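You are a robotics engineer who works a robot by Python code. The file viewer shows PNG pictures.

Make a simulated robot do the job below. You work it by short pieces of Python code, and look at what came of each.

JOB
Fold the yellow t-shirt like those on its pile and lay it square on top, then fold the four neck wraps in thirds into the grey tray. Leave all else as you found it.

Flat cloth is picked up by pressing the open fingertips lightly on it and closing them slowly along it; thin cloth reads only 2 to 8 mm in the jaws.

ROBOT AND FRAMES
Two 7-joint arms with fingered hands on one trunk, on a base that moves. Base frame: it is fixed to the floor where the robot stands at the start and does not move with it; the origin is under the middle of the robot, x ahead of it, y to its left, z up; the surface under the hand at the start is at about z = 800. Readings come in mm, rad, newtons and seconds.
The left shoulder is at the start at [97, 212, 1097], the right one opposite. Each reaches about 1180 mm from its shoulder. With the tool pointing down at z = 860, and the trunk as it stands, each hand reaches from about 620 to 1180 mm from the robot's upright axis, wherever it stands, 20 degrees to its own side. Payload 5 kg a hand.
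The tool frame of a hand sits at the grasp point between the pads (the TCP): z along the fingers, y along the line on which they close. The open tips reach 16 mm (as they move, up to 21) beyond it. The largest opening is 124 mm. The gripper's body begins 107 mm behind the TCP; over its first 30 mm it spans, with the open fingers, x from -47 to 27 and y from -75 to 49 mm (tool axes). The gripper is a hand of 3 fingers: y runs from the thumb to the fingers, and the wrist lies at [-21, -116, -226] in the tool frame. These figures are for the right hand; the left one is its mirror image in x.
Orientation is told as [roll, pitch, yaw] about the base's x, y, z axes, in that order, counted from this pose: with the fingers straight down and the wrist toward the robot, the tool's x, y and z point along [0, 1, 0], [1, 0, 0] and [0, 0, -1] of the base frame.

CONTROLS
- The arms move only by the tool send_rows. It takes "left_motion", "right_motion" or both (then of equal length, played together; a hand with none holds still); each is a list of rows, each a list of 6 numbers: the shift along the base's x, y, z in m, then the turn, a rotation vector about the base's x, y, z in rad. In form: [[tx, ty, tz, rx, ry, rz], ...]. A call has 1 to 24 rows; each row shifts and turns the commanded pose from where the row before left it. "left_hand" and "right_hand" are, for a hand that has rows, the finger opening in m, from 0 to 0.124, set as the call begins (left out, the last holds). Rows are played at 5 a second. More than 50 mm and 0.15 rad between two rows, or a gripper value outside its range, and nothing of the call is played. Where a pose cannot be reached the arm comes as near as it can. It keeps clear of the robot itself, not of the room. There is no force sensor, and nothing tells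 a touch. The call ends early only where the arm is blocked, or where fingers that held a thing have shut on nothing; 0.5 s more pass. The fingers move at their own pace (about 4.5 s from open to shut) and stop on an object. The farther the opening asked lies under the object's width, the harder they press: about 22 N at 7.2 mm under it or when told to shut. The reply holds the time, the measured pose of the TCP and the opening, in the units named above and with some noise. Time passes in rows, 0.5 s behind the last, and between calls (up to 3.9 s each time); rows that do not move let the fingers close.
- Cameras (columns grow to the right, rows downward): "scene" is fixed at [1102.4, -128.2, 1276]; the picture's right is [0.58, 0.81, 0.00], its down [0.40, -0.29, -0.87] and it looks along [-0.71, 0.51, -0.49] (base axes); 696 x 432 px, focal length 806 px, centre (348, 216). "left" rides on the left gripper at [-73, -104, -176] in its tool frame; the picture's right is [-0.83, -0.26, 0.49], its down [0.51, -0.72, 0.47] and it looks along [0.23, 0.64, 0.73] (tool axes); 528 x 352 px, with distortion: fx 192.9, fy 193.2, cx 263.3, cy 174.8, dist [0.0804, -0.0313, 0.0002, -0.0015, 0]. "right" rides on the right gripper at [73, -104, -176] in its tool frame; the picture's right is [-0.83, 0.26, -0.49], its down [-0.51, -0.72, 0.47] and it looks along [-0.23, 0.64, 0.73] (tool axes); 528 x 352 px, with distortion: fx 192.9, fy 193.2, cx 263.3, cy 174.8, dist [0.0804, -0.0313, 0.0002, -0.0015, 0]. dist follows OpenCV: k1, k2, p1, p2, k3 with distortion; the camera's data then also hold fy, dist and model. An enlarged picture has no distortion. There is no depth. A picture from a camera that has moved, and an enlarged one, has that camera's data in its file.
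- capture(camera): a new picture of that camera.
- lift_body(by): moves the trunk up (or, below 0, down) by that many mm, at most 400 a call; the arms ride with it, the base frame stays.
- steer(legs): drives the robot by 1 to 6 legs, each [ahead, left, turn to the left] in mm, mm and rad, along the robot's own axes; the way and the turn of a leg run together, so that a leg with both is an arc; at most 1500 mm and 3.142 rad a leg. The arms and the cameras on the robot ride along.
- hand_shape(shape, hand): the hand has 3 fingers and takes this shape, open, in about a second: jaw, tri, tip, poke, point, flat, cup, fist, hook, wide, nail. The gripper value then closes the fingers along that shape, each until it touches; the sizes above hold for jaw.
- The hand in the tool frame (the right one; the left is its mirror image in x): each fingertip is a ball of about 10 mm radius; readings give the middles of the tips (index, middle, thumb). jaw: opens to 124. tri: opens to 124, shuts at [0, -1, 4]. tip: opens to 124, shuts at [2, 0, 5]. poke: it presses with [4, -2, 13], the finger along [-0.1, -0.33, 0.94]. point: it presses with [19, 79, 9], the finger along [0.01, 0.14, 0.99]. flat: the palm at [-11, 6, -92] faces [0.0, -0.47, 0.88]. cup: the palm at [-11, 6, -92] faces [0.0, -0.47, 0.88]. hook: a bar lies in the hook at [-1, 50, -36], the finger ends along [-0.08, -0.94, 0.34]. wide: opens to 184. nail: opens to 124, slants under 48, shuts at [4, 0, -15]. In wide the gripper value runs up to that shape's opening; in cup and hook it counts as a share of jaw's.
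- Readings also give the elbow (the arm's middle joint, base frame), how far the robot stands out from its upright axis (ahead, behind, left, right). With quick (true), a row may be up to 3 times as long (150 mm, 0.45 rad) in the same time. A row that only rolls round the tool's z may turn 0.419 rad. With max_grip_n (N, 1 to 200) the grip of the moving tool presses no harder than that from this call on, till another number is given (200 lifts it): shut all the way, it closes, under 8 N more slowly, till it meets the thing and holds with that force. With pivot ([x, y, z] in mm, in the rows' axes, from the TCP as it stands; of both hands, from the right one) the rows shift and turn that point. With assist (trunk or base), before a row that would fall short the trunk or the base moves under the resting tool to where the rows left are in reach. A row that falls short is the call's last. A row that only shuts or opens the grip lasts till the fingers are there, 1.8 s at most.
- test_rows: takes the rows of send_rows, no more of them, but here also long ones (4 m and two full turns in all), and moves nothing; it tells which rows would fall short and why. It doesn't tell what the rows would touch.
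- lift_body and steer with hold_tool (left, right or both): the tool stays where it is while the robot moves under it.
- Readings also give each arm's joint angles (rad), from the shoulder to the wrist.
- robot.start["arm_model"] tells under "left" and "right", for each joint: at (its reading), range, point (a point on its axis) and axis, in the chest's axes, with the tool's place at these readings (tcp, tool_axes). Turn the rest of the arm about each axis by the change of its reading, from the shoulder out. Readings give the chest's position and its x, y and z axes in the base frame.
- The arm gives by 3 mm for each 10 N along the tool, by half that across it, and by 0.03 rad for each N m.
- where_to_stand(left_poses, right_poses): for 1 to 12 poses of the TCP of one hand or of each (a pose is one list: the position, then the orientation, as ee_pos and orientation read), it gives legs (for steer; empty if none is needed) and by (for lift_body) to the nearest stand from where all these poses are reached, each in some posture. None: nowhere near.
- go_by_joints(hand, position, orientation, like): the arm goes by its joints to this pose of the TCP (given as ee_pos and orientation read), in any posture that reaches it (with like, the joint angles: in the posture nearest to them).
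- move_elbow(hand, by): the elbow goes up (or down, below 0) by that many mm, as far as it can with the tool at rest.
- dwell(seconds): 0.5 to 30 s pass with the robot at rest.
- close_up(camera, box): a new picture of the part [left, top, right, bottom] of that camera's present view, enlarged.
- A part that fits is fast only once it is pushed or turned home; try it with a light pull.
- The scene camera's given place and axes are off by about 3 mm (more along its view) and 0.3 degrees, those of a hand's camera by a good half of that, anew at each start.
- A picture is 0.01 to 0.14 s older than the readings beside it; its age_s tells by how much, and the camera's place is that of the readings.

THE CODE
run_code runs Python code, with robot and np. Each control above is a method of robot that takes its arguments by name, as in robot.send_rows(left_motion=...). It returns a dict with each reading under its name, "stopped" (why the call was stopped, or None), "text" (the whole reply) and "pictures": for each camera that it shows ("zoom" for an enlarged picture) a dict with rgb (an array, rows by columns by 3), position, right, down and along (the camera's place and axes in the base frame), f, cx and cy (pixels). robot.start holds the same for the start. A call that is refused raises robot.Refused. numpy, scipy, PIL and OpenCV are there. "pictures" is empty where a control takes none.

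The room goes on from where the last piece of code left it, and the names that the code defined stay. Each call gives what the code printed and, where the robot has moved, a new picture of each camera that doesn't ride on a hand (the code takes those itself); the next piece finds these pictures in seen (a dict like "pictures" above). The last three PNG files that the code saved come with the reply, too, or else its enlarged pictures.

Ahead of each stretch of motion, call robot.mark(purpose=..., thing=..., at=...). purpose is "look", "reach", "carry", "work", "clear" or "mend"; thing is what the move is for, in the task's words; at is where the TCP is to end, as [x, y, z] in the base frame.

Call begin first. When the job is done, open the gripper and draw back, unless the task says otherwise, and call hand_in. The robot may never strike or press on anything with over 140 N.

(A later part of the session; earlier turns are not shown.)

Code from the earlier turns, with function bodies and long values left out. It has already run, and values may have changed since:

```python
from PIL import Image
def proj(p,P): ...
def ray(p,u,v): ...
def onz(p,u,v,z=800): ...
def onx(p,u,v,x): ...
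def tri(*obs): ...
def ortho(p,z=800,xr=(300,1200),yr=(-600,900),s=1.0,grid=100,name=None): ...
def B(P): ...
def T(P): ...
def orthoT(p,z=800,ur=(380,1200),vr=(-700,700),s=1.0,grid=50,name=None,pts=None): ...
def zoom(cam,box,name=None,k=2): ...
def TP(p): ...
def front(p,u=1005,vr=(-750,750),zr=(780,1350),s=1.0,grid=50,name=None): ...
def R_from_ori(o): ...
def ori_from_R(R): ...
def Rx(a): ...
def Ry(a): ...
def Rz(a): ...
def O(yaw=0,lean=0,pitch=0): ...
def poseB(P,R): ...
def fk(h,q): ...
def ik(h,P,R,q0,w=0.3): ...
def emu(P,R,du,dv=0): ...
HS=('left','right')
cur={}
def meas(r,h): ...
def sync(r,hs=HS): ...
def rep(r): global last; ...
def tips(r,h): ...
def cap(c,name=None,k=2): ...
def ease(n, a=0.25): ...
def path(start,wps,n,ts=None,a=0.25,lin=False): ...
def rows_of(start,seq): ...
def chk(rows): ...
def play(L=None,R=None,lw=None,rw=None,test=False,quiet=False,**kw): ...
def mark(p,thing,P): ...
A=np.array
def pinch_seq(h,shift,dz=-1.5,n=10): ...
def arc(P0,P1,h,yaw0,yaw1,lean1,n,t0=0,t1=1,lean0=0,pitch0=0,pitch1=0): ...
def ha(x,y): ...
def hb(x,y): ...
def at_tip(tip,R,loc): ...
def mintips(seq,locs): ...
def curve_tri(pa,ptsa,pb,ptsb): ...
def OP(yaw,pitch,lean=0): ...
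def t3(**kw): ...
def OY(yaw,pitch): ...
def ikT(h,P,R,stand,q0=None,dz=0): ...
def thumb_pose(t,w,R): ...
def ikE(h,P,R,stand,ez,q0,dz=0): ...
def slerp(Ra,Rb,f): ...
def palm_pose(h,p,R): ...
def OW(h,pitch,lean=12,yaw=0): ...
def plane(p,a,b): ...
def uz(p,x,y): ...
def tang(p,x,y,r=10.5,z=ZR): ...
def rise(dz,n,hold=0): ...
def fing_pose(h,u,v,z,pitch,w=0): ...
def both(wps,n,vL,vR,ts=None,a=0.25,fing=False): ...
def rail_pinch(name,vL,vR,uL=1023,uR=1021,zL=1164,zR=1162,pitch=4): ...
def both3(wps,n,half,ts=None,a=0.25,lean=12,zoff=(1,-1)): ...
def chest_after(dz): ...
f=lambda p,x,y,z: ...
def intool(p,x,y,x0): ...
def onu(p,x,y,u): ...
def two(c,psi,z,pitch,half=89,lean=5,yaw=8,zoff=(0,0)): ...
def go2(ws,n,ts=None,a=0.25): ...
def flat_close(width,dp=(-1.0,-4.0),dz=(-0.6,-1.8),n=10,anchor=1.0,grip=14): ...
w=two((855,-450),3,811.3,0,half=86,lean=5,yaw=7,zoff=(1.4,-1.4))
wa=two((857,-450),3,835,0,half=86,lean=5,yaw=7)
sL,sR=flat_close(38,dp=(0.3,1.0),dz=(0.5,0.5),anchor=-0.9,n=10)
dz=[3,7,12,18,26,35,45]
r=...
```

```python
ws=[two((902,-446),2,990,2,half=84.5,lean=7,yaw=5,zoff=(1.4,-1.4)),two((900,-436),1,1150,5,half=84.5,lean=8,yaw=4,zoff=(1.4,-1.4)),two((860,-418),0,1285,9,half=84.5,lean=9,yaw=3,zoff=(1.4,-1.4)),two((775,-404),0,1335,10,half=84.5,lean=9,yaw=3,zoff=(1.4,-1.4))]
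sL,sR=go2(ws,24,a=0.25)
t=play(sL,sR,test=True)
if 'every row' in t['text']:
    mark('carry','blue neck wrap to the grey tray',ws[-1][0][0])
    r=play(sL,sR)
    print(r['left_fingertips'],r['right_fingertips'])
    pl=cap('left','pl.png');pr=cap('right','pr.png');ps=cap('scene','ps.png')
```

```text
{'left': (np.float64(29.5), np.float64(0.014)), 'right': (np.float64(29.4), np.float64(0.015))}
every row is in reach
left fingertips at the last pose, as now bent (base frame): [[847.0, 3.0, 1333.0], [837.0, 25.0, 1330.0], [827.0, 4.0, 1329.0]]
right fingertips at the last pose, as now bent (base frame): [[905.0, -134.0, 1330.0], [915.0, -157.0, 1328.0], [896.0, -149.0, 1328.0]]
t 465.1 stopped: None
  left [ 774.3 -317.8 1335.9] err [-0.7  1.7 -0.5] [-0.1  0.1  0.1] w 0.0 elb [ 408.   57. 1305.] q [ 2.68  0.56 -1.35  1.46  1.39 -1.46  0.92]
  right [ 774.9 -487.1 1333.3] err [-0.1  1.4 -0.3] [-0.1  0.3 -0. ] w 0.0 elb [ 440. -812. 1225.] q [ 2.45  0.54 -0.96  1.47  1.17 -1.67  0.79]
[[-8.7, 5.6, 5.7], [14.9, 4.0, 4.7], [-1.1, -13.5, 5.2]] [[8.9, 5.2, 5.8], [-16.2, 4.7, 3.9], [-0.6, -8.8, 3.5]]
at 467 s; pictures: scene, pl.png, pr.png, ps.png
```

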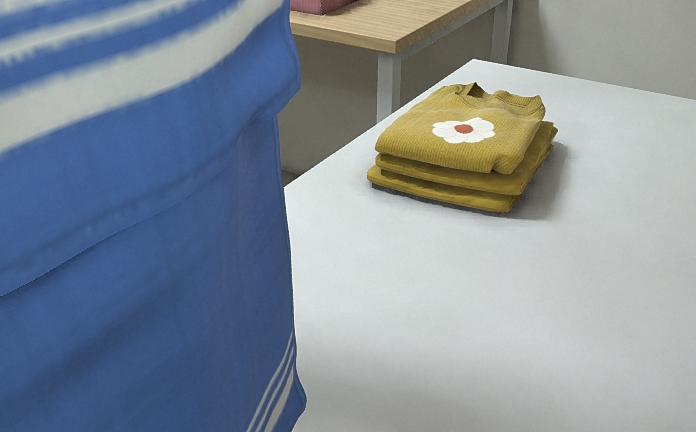

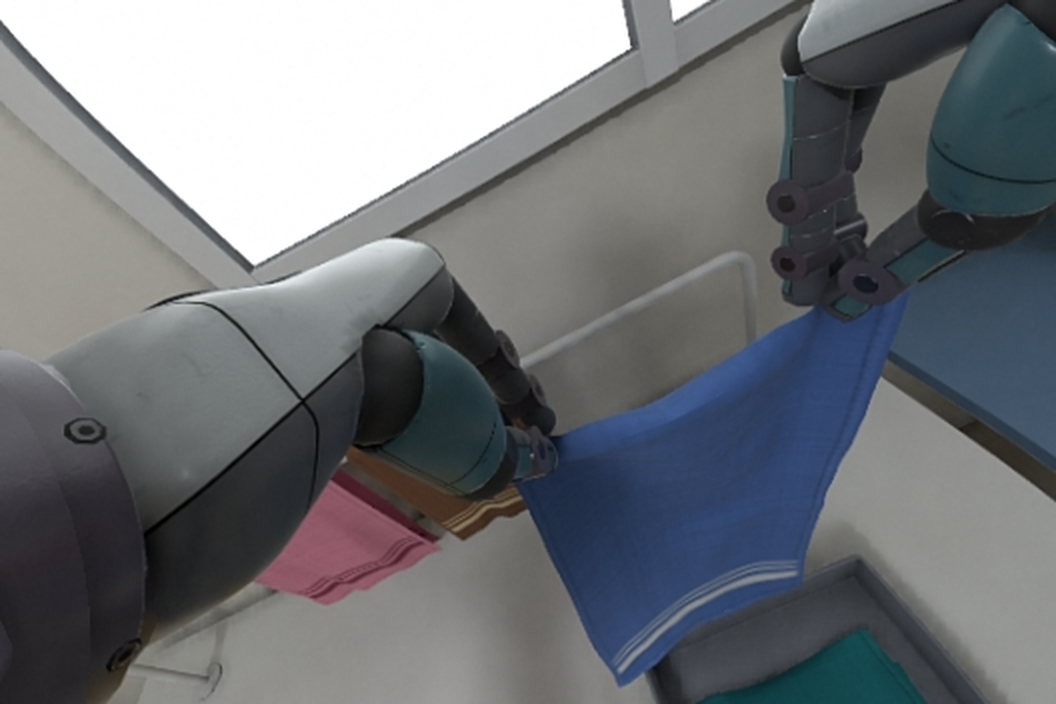

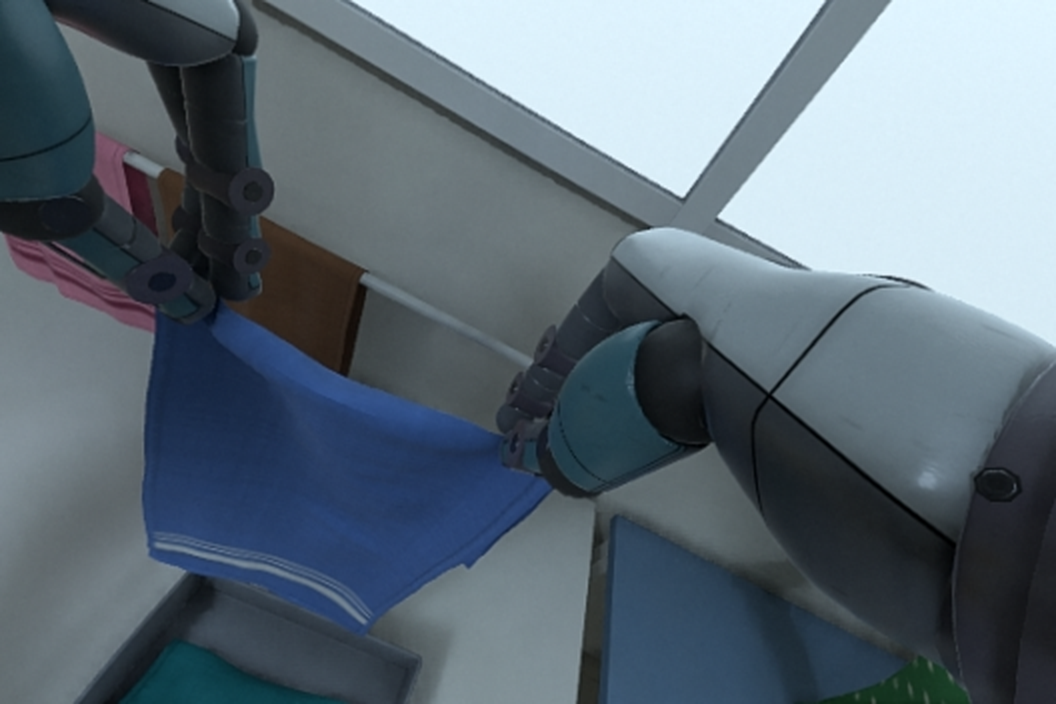

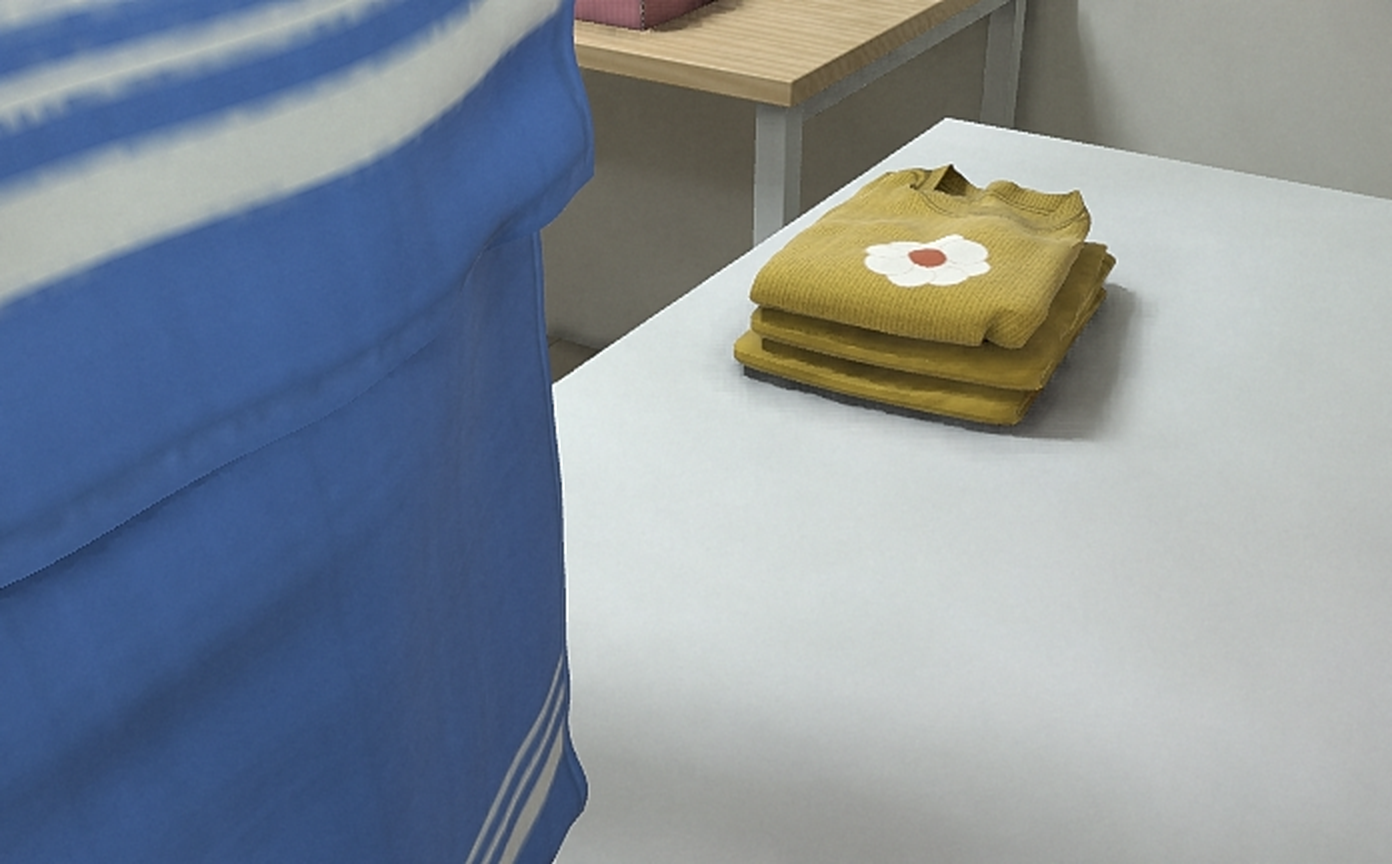

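```python
print('hem L',t3(pl=(620,687),pr=(150,556)),'hem R',t3(pl=(802,583),pr=(365,634)))
print('tray far L',t3(pl=(646,672),pr=(193,572)),'R',t3(pl=(858,555),pr=(421,657)))
print('flap L',[onu(ps,593,175,u) for u in (770,785,800)],'flap mid',[onu(ps,2,588,u) for u in (770,785,800)],'flap R',[onu(pr,471,568,u) for u in (770,785,800)])
z1=zoom('left',[280,230,470,352],'z1.png');z2=zoom('right',[55,230,245,352],'z2.png');ps=cap('scene','ps.png')
```

```text
hem L (array([ 735., -244.,  946.]), [4.4, 4.4]) hem R (array([ 757., -475.,  904.]), [0.1, 0.1])
tray far L (array([ 751., -265.,  869.]), [4.4, 4.4]) R (array([ 763., -549.,  889.]), [0.9, 0.9])
flap L [array([ 770., -273., 1150.]), array([ 785., -294., 1159.]), array([ 800., -315., 1169.])] flap mid [array([ 770., -432., 1134.]), array([ 785., -441., 1145.]), array([ 800., -450., 1156.])] flap R [array([ 770., -518., 1156.]), array([ 785., -526., 1117.]), array([ 800., -533., 1079.])]
at 468 s; pictures: z1.png, z2.png, ps.png
```

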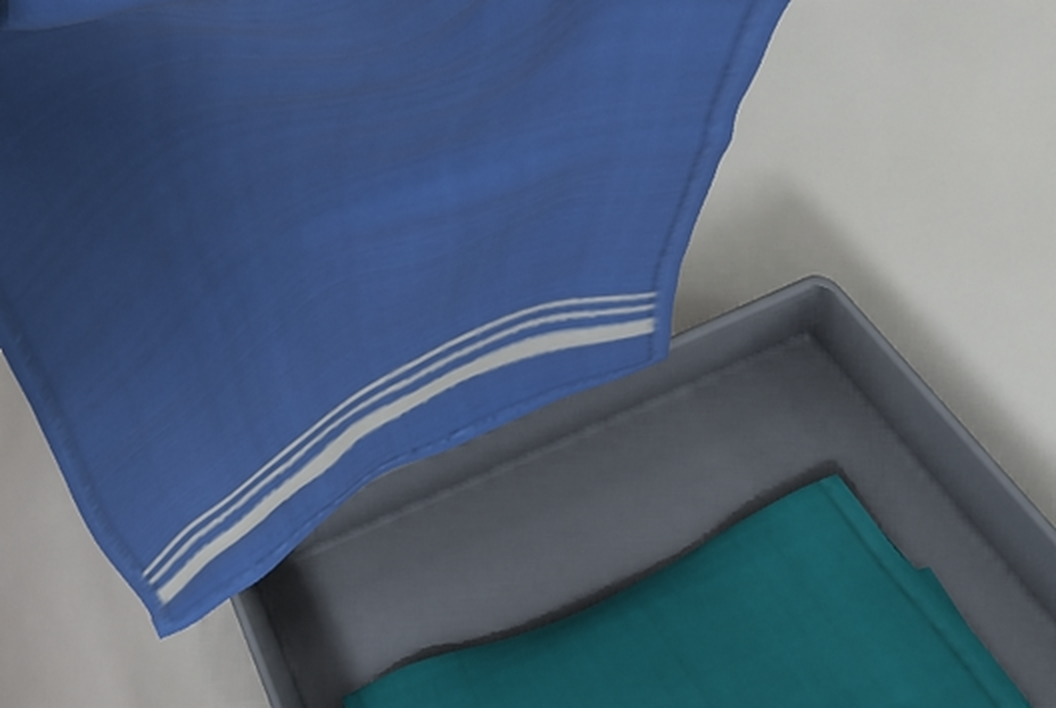

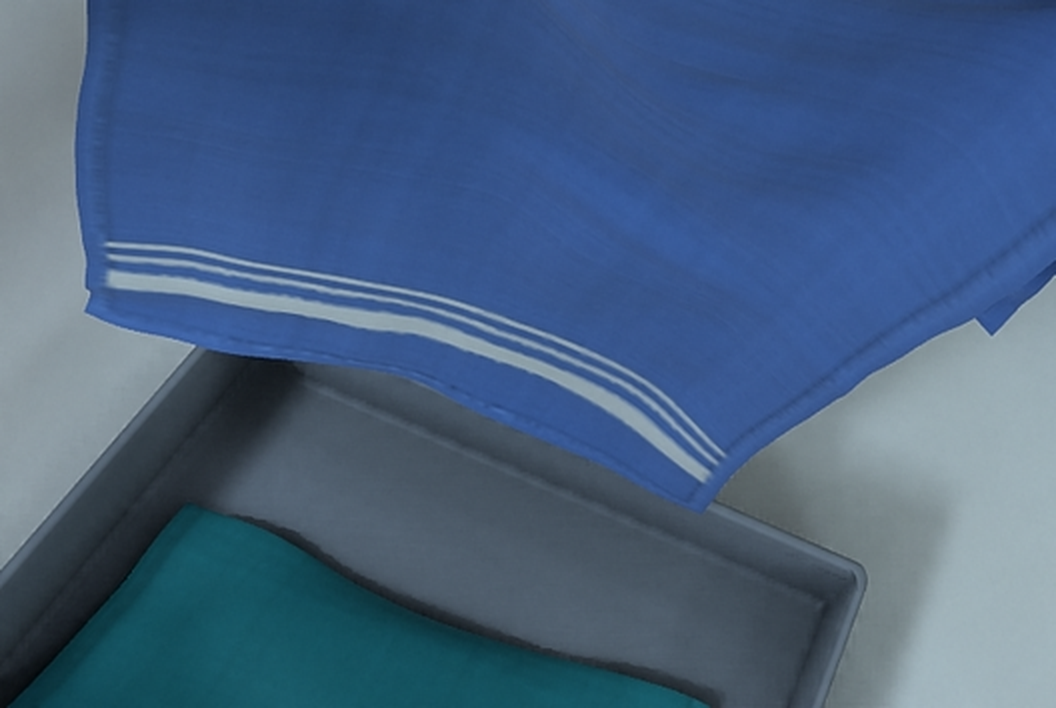

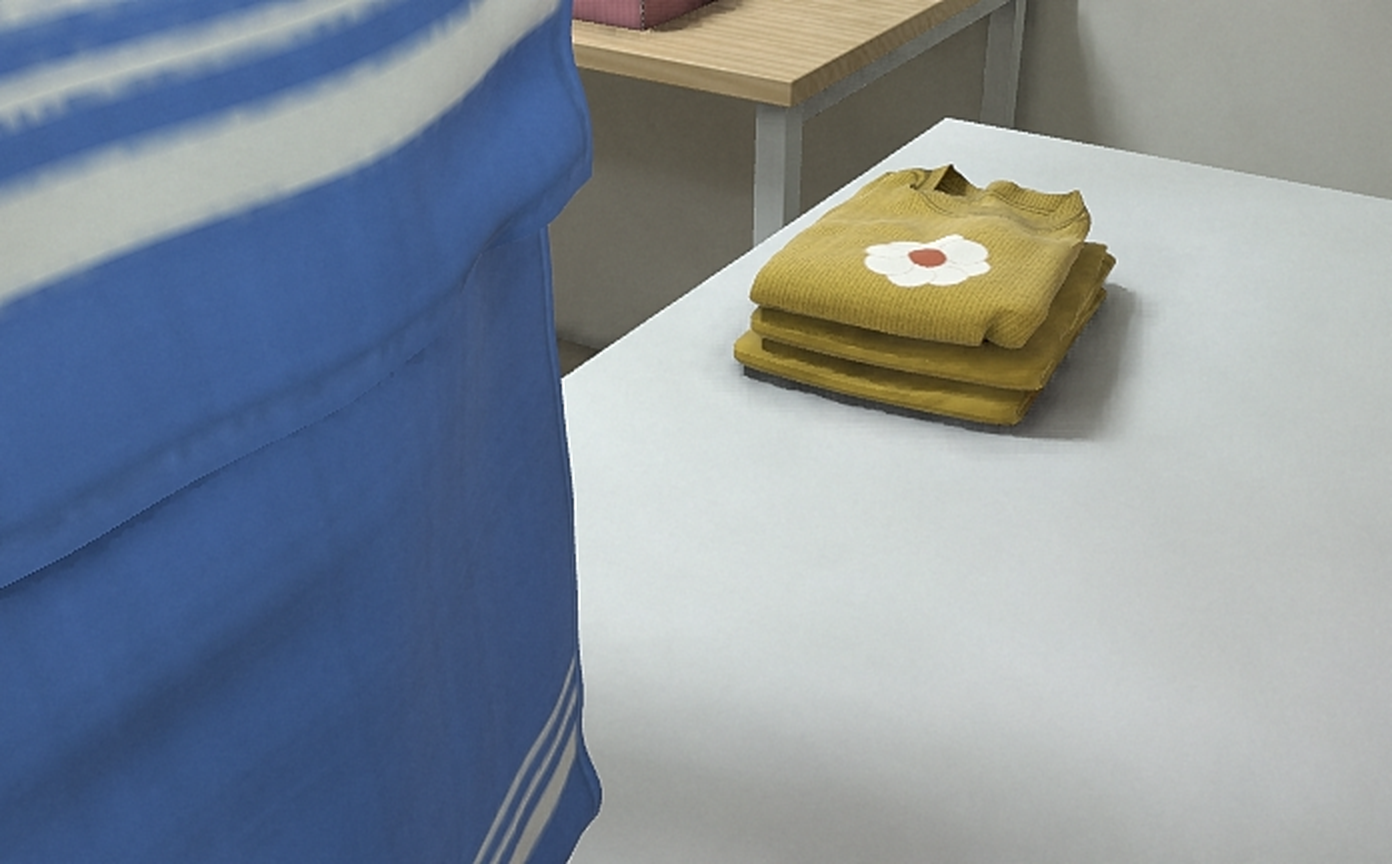

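```python
print('hem L',t3(z1=(161,638),z2=(86,312)),'hem R',t3(z1=(667,358),z2=(701,511)))
print('stripe L',t3(z1=(163,597),z2=(108,281)),'stripe R',t3(z1=(654,325),z2=(708,476)))
print('tray R',t3(z1=(820,278),z2=(865,570)),'teal L',t3(z1=(345,690),z2=(187,506)))
print('hem L w scene',t3(ps=(600,800),z2=(86,312)), t3(ps=(577,735),z2=(108,281),z1=(163,597)))
z3=zoom('left',[250,110,470,270],'z1b.png');z4=zoom('right',[60,110,280,300],'z2b.png')
```

```text
hem L (array([ 730., -241.,  939.]), [2.6, 2.6]) hem R (array([ 756., -475.,  899.]), [1.1, 1.1])
stripe L (array([ 732., -256.,  986.]), [2.7, 2.7]) stripe R (array([ 758., -469.,  945.]), [1.1, 1.1])
tray R (array([ 765., -553.,  874.]), [0.9, 0.9]) teal L (array([ 705., -291.,  846.]), [4.0, 4.0])
hem L w scene (array([ 733., -231.,  915.]), [2.0, 2.0]) (array([ 738., -248.,  959.]), [1.4, 3.9, 3.5])
at 468 s; pictures: z1b.png, z2b.png
```

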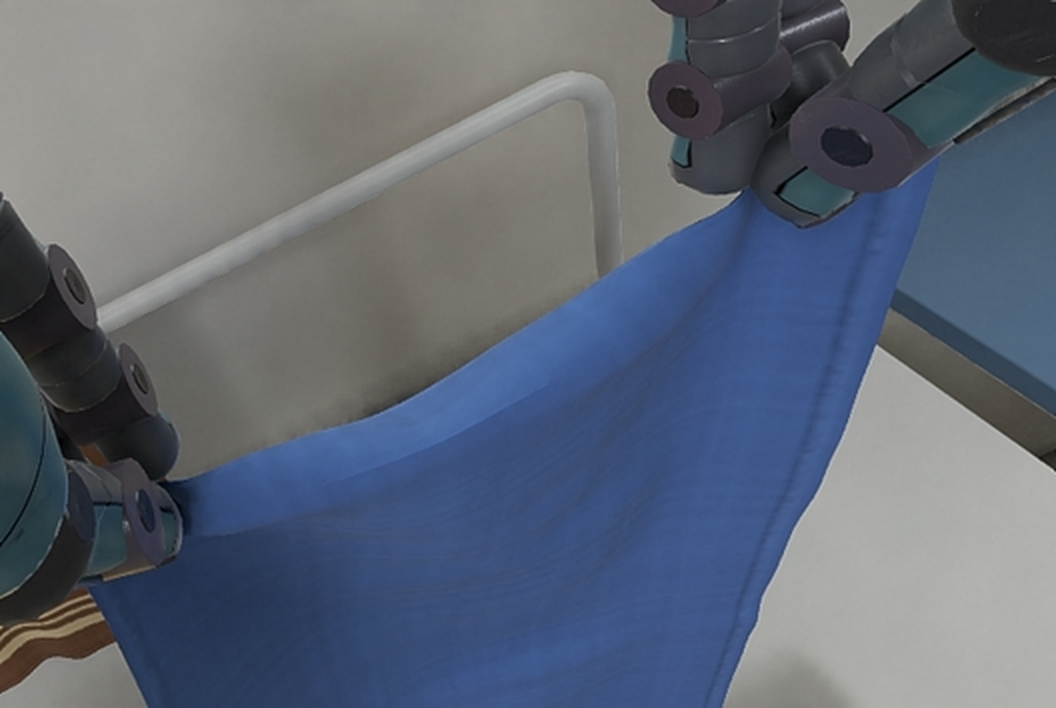

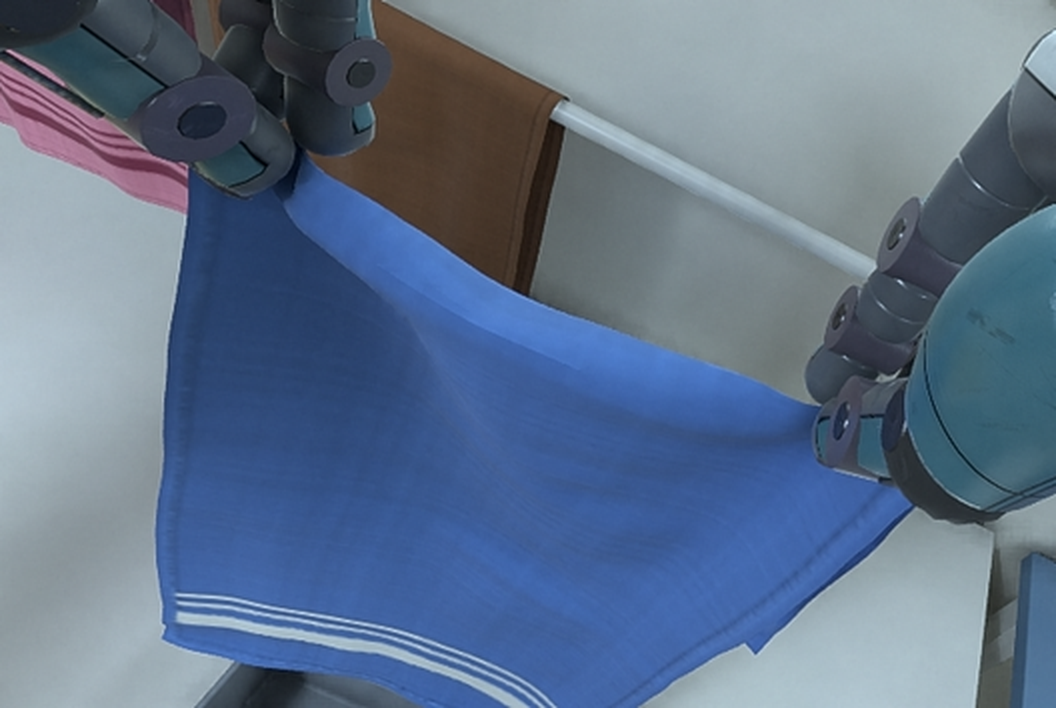

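```python
w=two((716,-401),0,1322,8,half=84,lean=9,yaw=3,zoff=(-8,8))
sL,sR=go2([w],8,a=0.4)
r=play(sL,sR)
z1=zoom('left',[270,200,480,352],'z1.png');z2=zoom('right',[50,200,260,352],'z2.png');ps=cap('scene','ps.png')
```

```text
t 469.6 stopped: None
  left [ 715.1 -315.7 1313.6] err [-0.9  1.3 -0.4] [-0.   0.   0.3] w 0.0 elb [ 393.   87. 1295.] q [ 2.68  0.63 -1.32  1.63  1.41 -1.53  1.02]
  right [ 716.1 -484.4 1329.2] err [ 0.1  0.6 -0.8] [ 0.   0.2 -0.1] w 0.0 elb [ 428. -832. 1224.] q [ 2.45  0.59 -0.94  1.6   1.24 -1.75  0.89]
at 471 s; pictures: scene, z1.png, z2.png, ps.png
```

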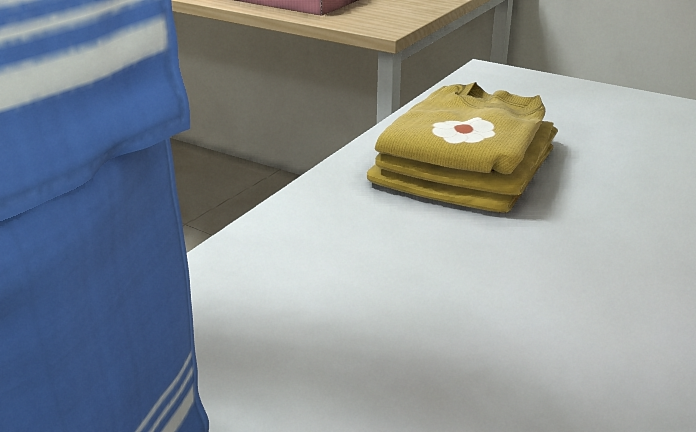

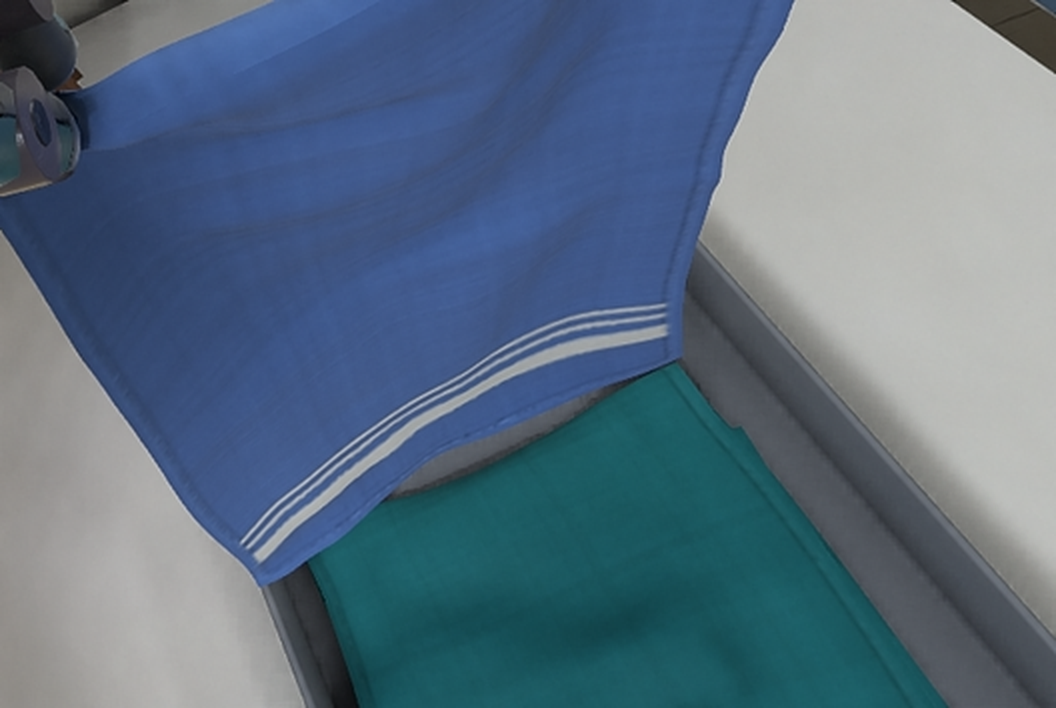

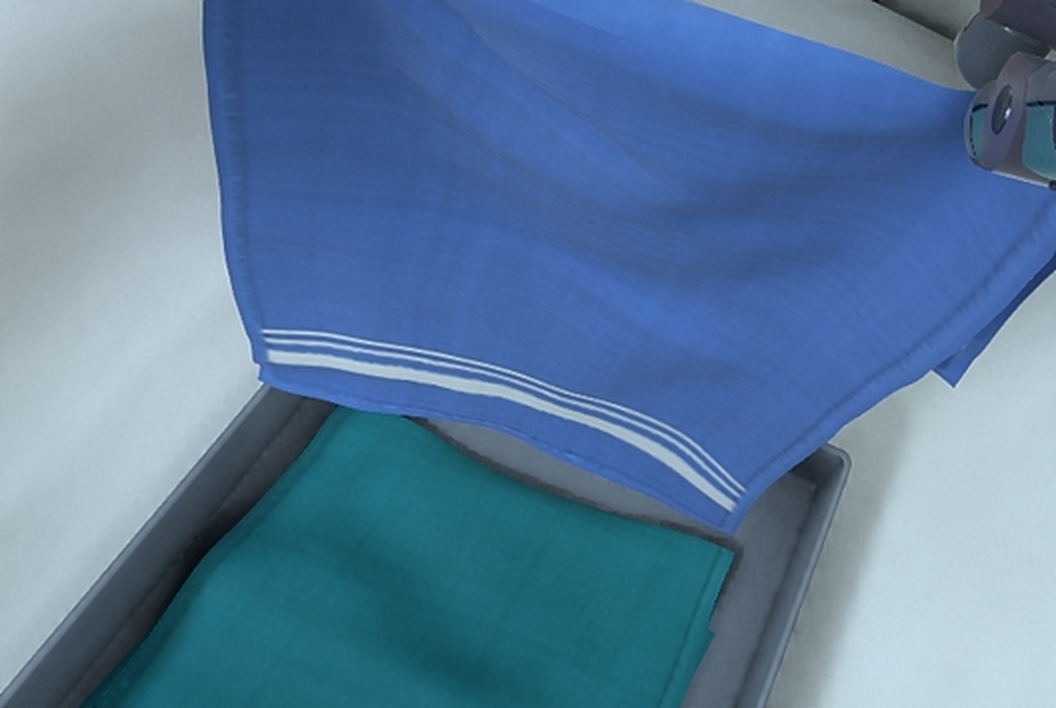

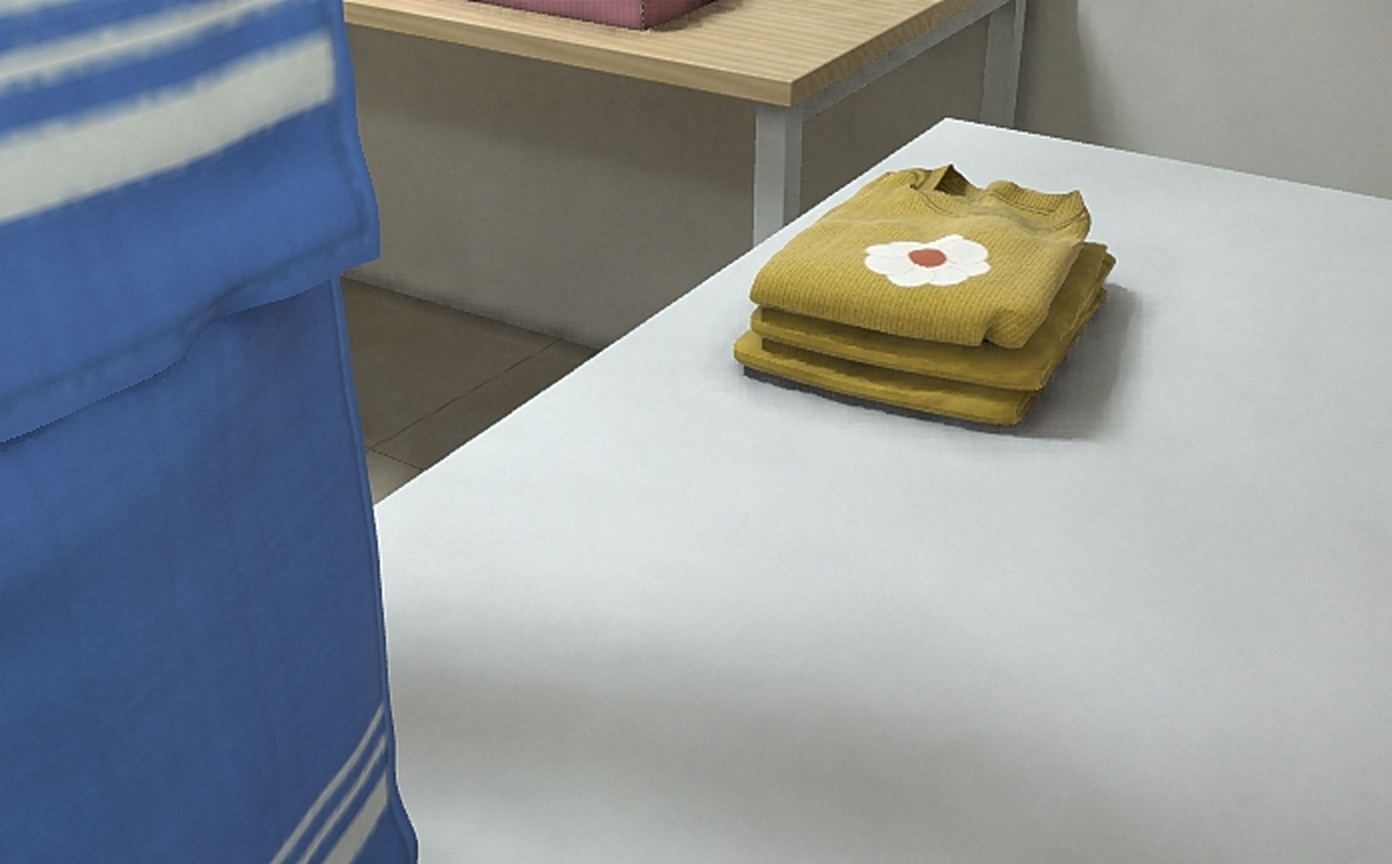

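```python
print('hem L',t3(z1=(262,587),z2=(259,379)),'hem R',t3(z1=(682,357),z2=(735,536)))
print('stripe L',t3(z1=(258,559),z2=(269,357)),t3(ps=(385,800),z2=(269,357)),'stripe R',t3(z1=(667,331),z2=(733,506)))
print('teal R',t3(z1=(677,362),z2=(735,550)),'notch',t3(z1=(742,428),z2=(711,634)), f(z1,677,362,812),f(z2,735,550,812),f(z2,335,405,812))
print('flap L',[onu(ps,380,258,u) for u in (715,725,735)],'flap R',[onu(z2,954,388,u) for u in (715,720,725,730)],t3(z1=(716,185),z2=(954,388)))
zz=zoom('left',[330,140,470,270],'z3.png')
```

```text
hem L (array([ 679., -269.,  916.]), [0.1, 0.1]) hem R (array([ 704., -509.,  877.]), [1.5, 1.5])
stripe L (array([ 681., -279.,  956.]), [0.5, 0.5]) (array([ 685., -272.,  928.]), [2.3, 2.3]) stripe R (array([ 704., -496.,  936.]), [1.3, 1.3])
teal R (array([ 710., -517.,  831.]), [0.9, 0.9]) notch (array([ 673., -523.,  827.]), [1.6, 1.6]) [ 715. -522.  812.] [ 713. -519.  812.] [ 699. -280.  812.]
flap L [array([ 715., -284., 1122.]), array([ 725., -295., 1128.]), array([ 735., -305., 1134.])] flap R [array([ 715., -531., 1156.]), array([ 720., -534., 1143.]), array([ 725., -537., 1130.]), array([ 730., -540., 1117.])] (array([ 760., -561.,  979.]), [25.3, 25.3])
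at 471 s; pictures: z3.png
```

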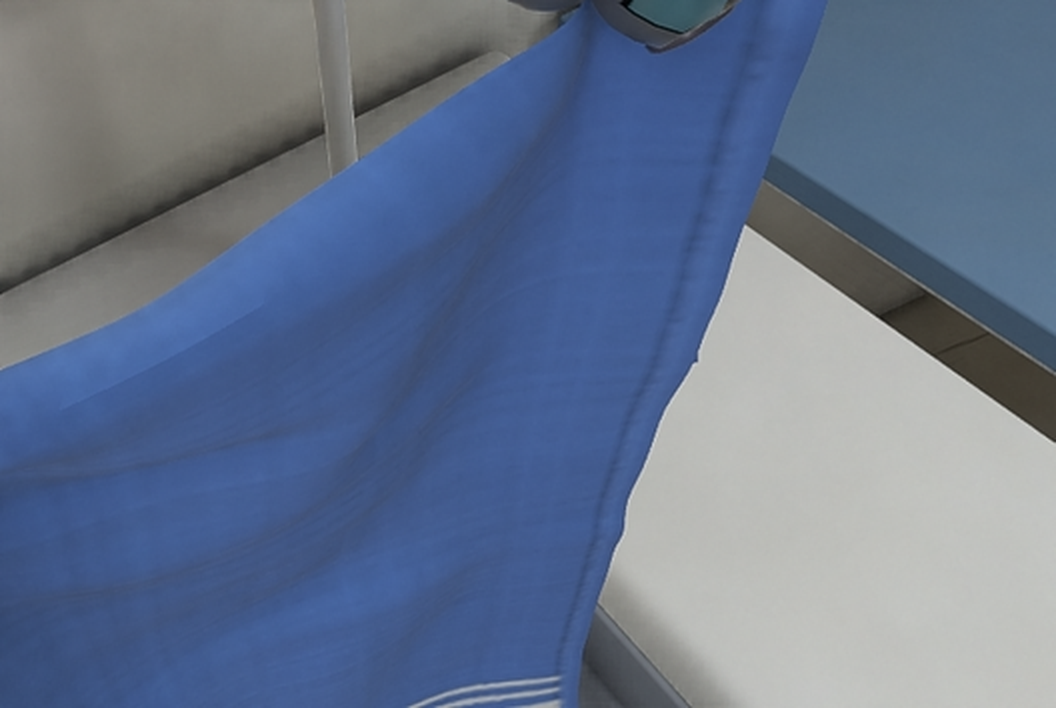

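```python
K=dict(half=84,lean=9,yaw=3,zoff=(-8.5,8.5))
ws=[two((716,-412),0,1280,8,**K),two((703,-413),0,1249,7,**K),two((599,-411),0,1143,3,**K),two((495,-409),0,1039,0,**K)]
sL,sR=go2(ws,28,a=0.2)
t=play(sL,sR,test=True)
if 'every row' in t['text']:
    mark('carry','blue neck wrap: lay its first third into the grey tray',ws[-1][0][0])
    r=play(sL,sR)
    pl=cap('left','pl.png');pr=cap('right','pr.png')
```

```text
{'left': (np.float64(16.0), np.float64(0.008)), 'right': (np.float64(16.0), np.float64(0.008))}
every row is in reach
left fingertips at the last pose, as now bent (base frame): [[591.0, -112.0, 1026.0], [581.0, -91.0, 1023.0], [570.0, -111.0, 1025.0]]
right fingertips at the last pose, as now bent (base frame): [[648.0, -248.0, 1043.0], [658.0, -271.0, 1041.0], [639.0, -263.0, 1043.0]]
t 477.7 stopped: None
  left [ 494.7 -323.7 1030.1] err [-0.3  1.3 -0.4] [-0.   0.1  0.2] w 0.0 elb [ 358.  177. 1195.] q [ 2.47  0.88 -1.43  2.44  1.31 -1.5   1.59]
  right [ 494.5 -492.1 1046.4] err [-0.5  0.9 -1.1] [0.1 0.2 0.2] w 0.0 elb [ 342. -957. 1081.] q [ 2.07  0.93 -0.93  2.44  1.31 -1.72  1.37]
at 478 s; pictures: scene, pl.png, pr.png
```

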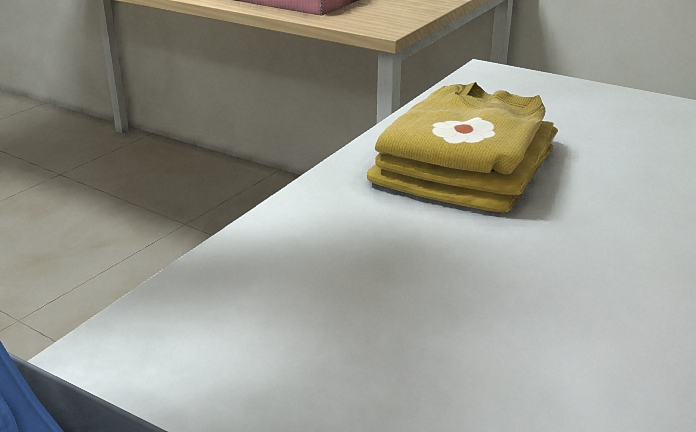

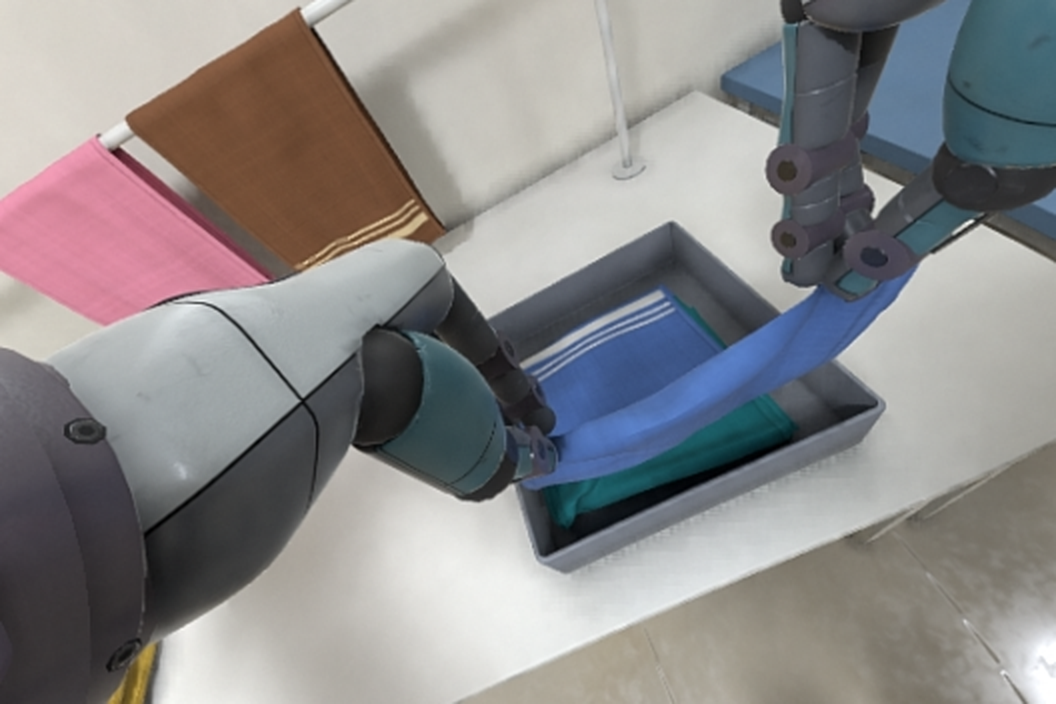

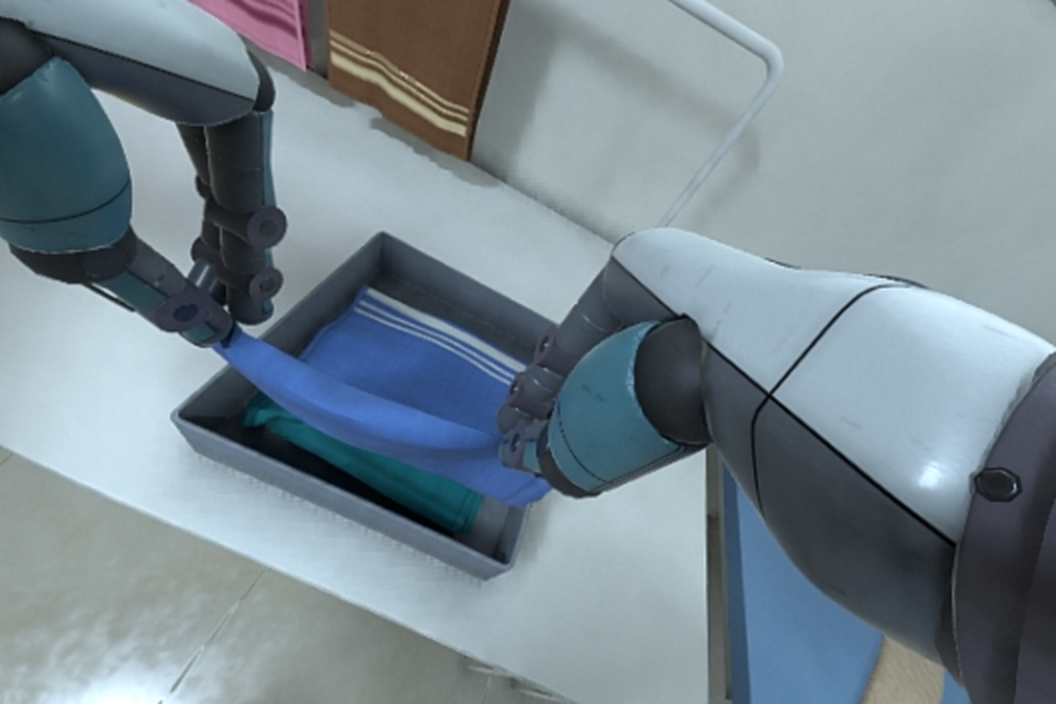

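```python
z1=zoom('left',[245,110,405,250],'z1.png');z2=zoom('right',[120,120,280,260],'z2.png')
Image.fromarray(np.hstack([orthoT(pl,818,(440,800),(-590,-220),2.0),orthoT(pr,818,(440,800),(-590,-220),2.0)])).save('o.png')
```

```text
at 478 s; pictures: z1.png, z2.png, o.png
```

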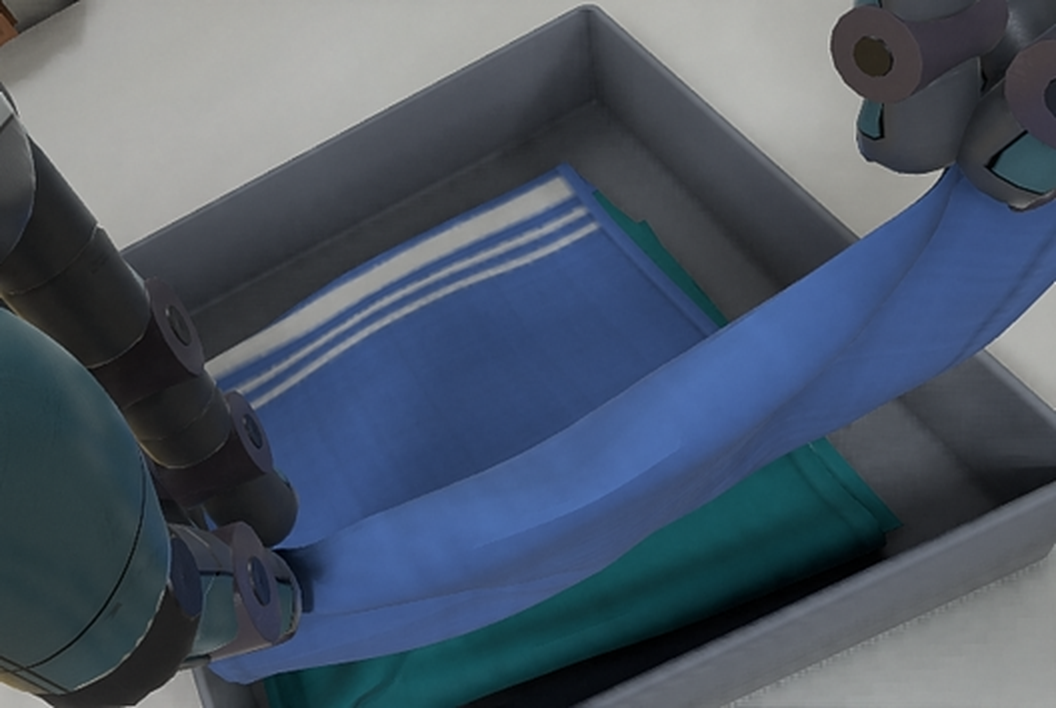

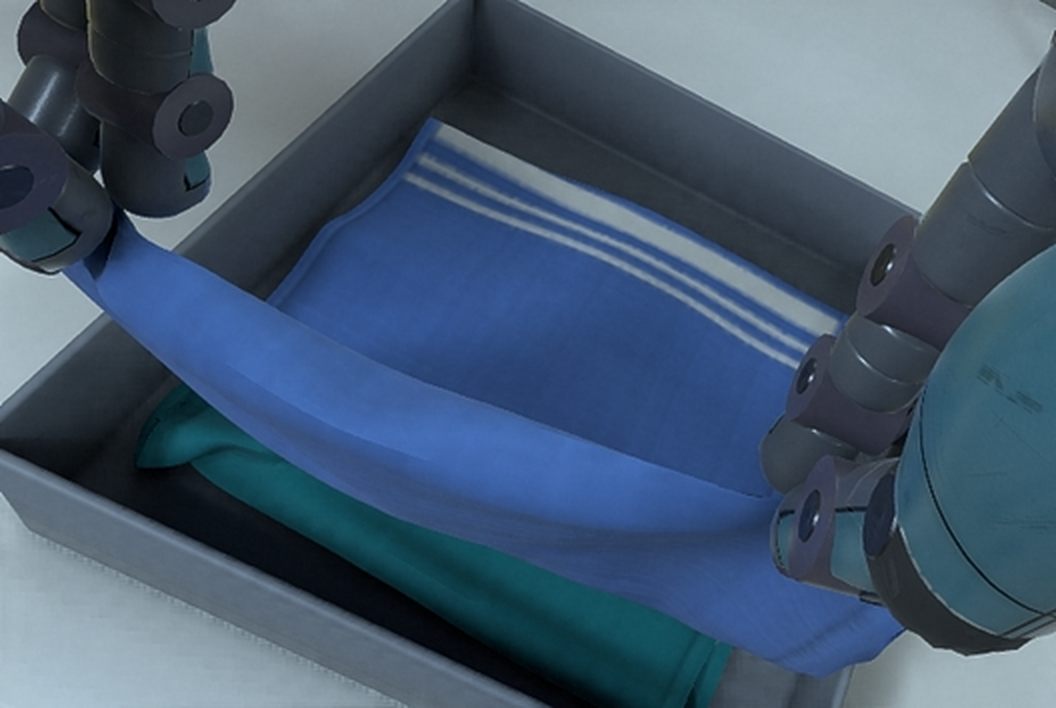

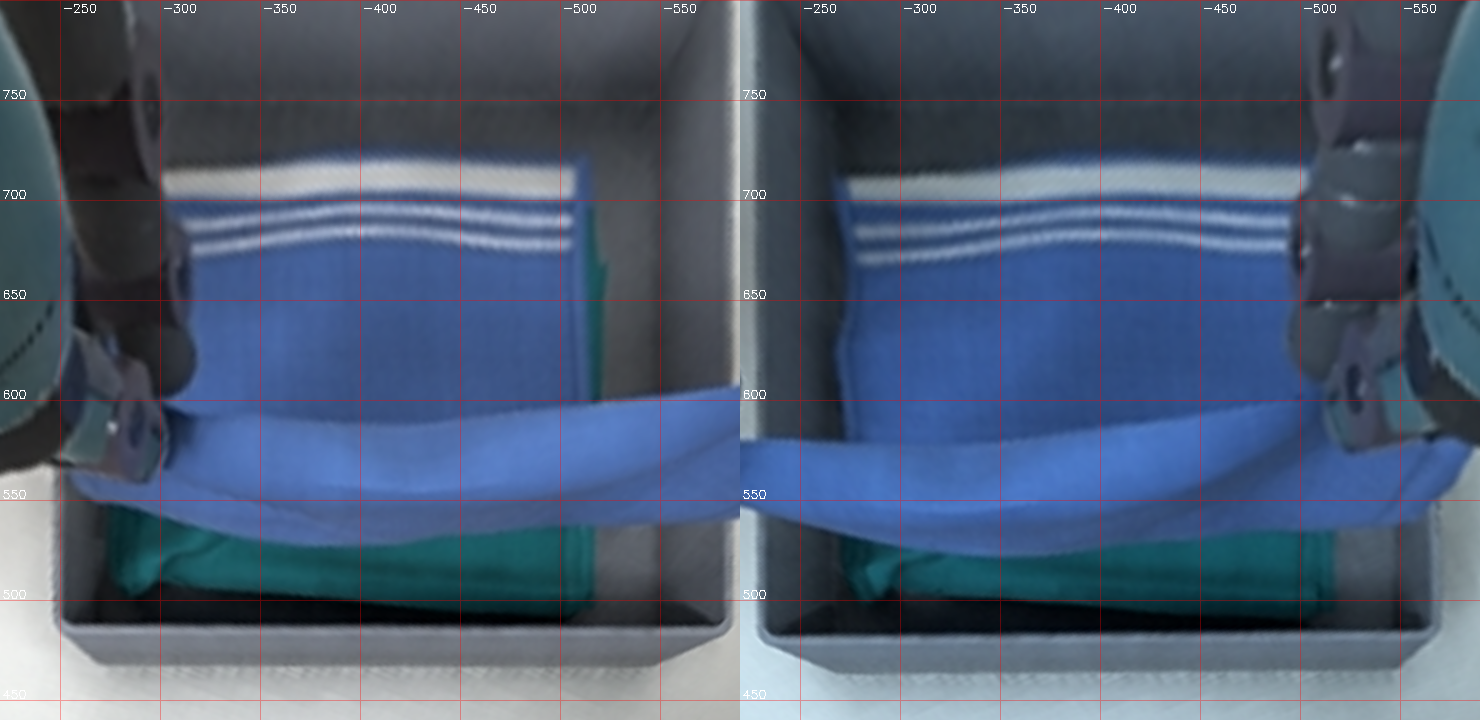

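```python
ws=[two((610,-412),0,1160,3,**K),two((738,-414),0,1292,6,**K)]
sL,sR=go2(ws,15,a=0.25)
mark('mend','blue neck wrap: lift it to free the tucked hem',ws[-1][0][0])
r=play(sL,sR)
z1=zoom('left',[270,200,480,352],'z1.png');z2=zoom('right',[50,200,260,352],'z2.png');ps=cap('scene','ps.png')
```

```text
t 481.4 stopped: None
  left [ 737.  -328.3 1283.7] err [-1.   1.7  0.2] [-0.2 -0.1 -0. ] w 0.0 elb [ 406.   76. 1284.] q [ 2.65  0.61 -1.35  1.6   1.41 -1.49  1.02]
  right [ 737.7 -496.9 1299.4] err [-0.3  1.1 -1.1] [0.1 0.  0.2] w 0.0 elb [ 431. -838. 1204.] q [ 2.41  0.6  -0.95  1.58  1.24 -1.72  0.85]
at 483 s; pictures: scene, z1.png, z2.png, ps.png
```

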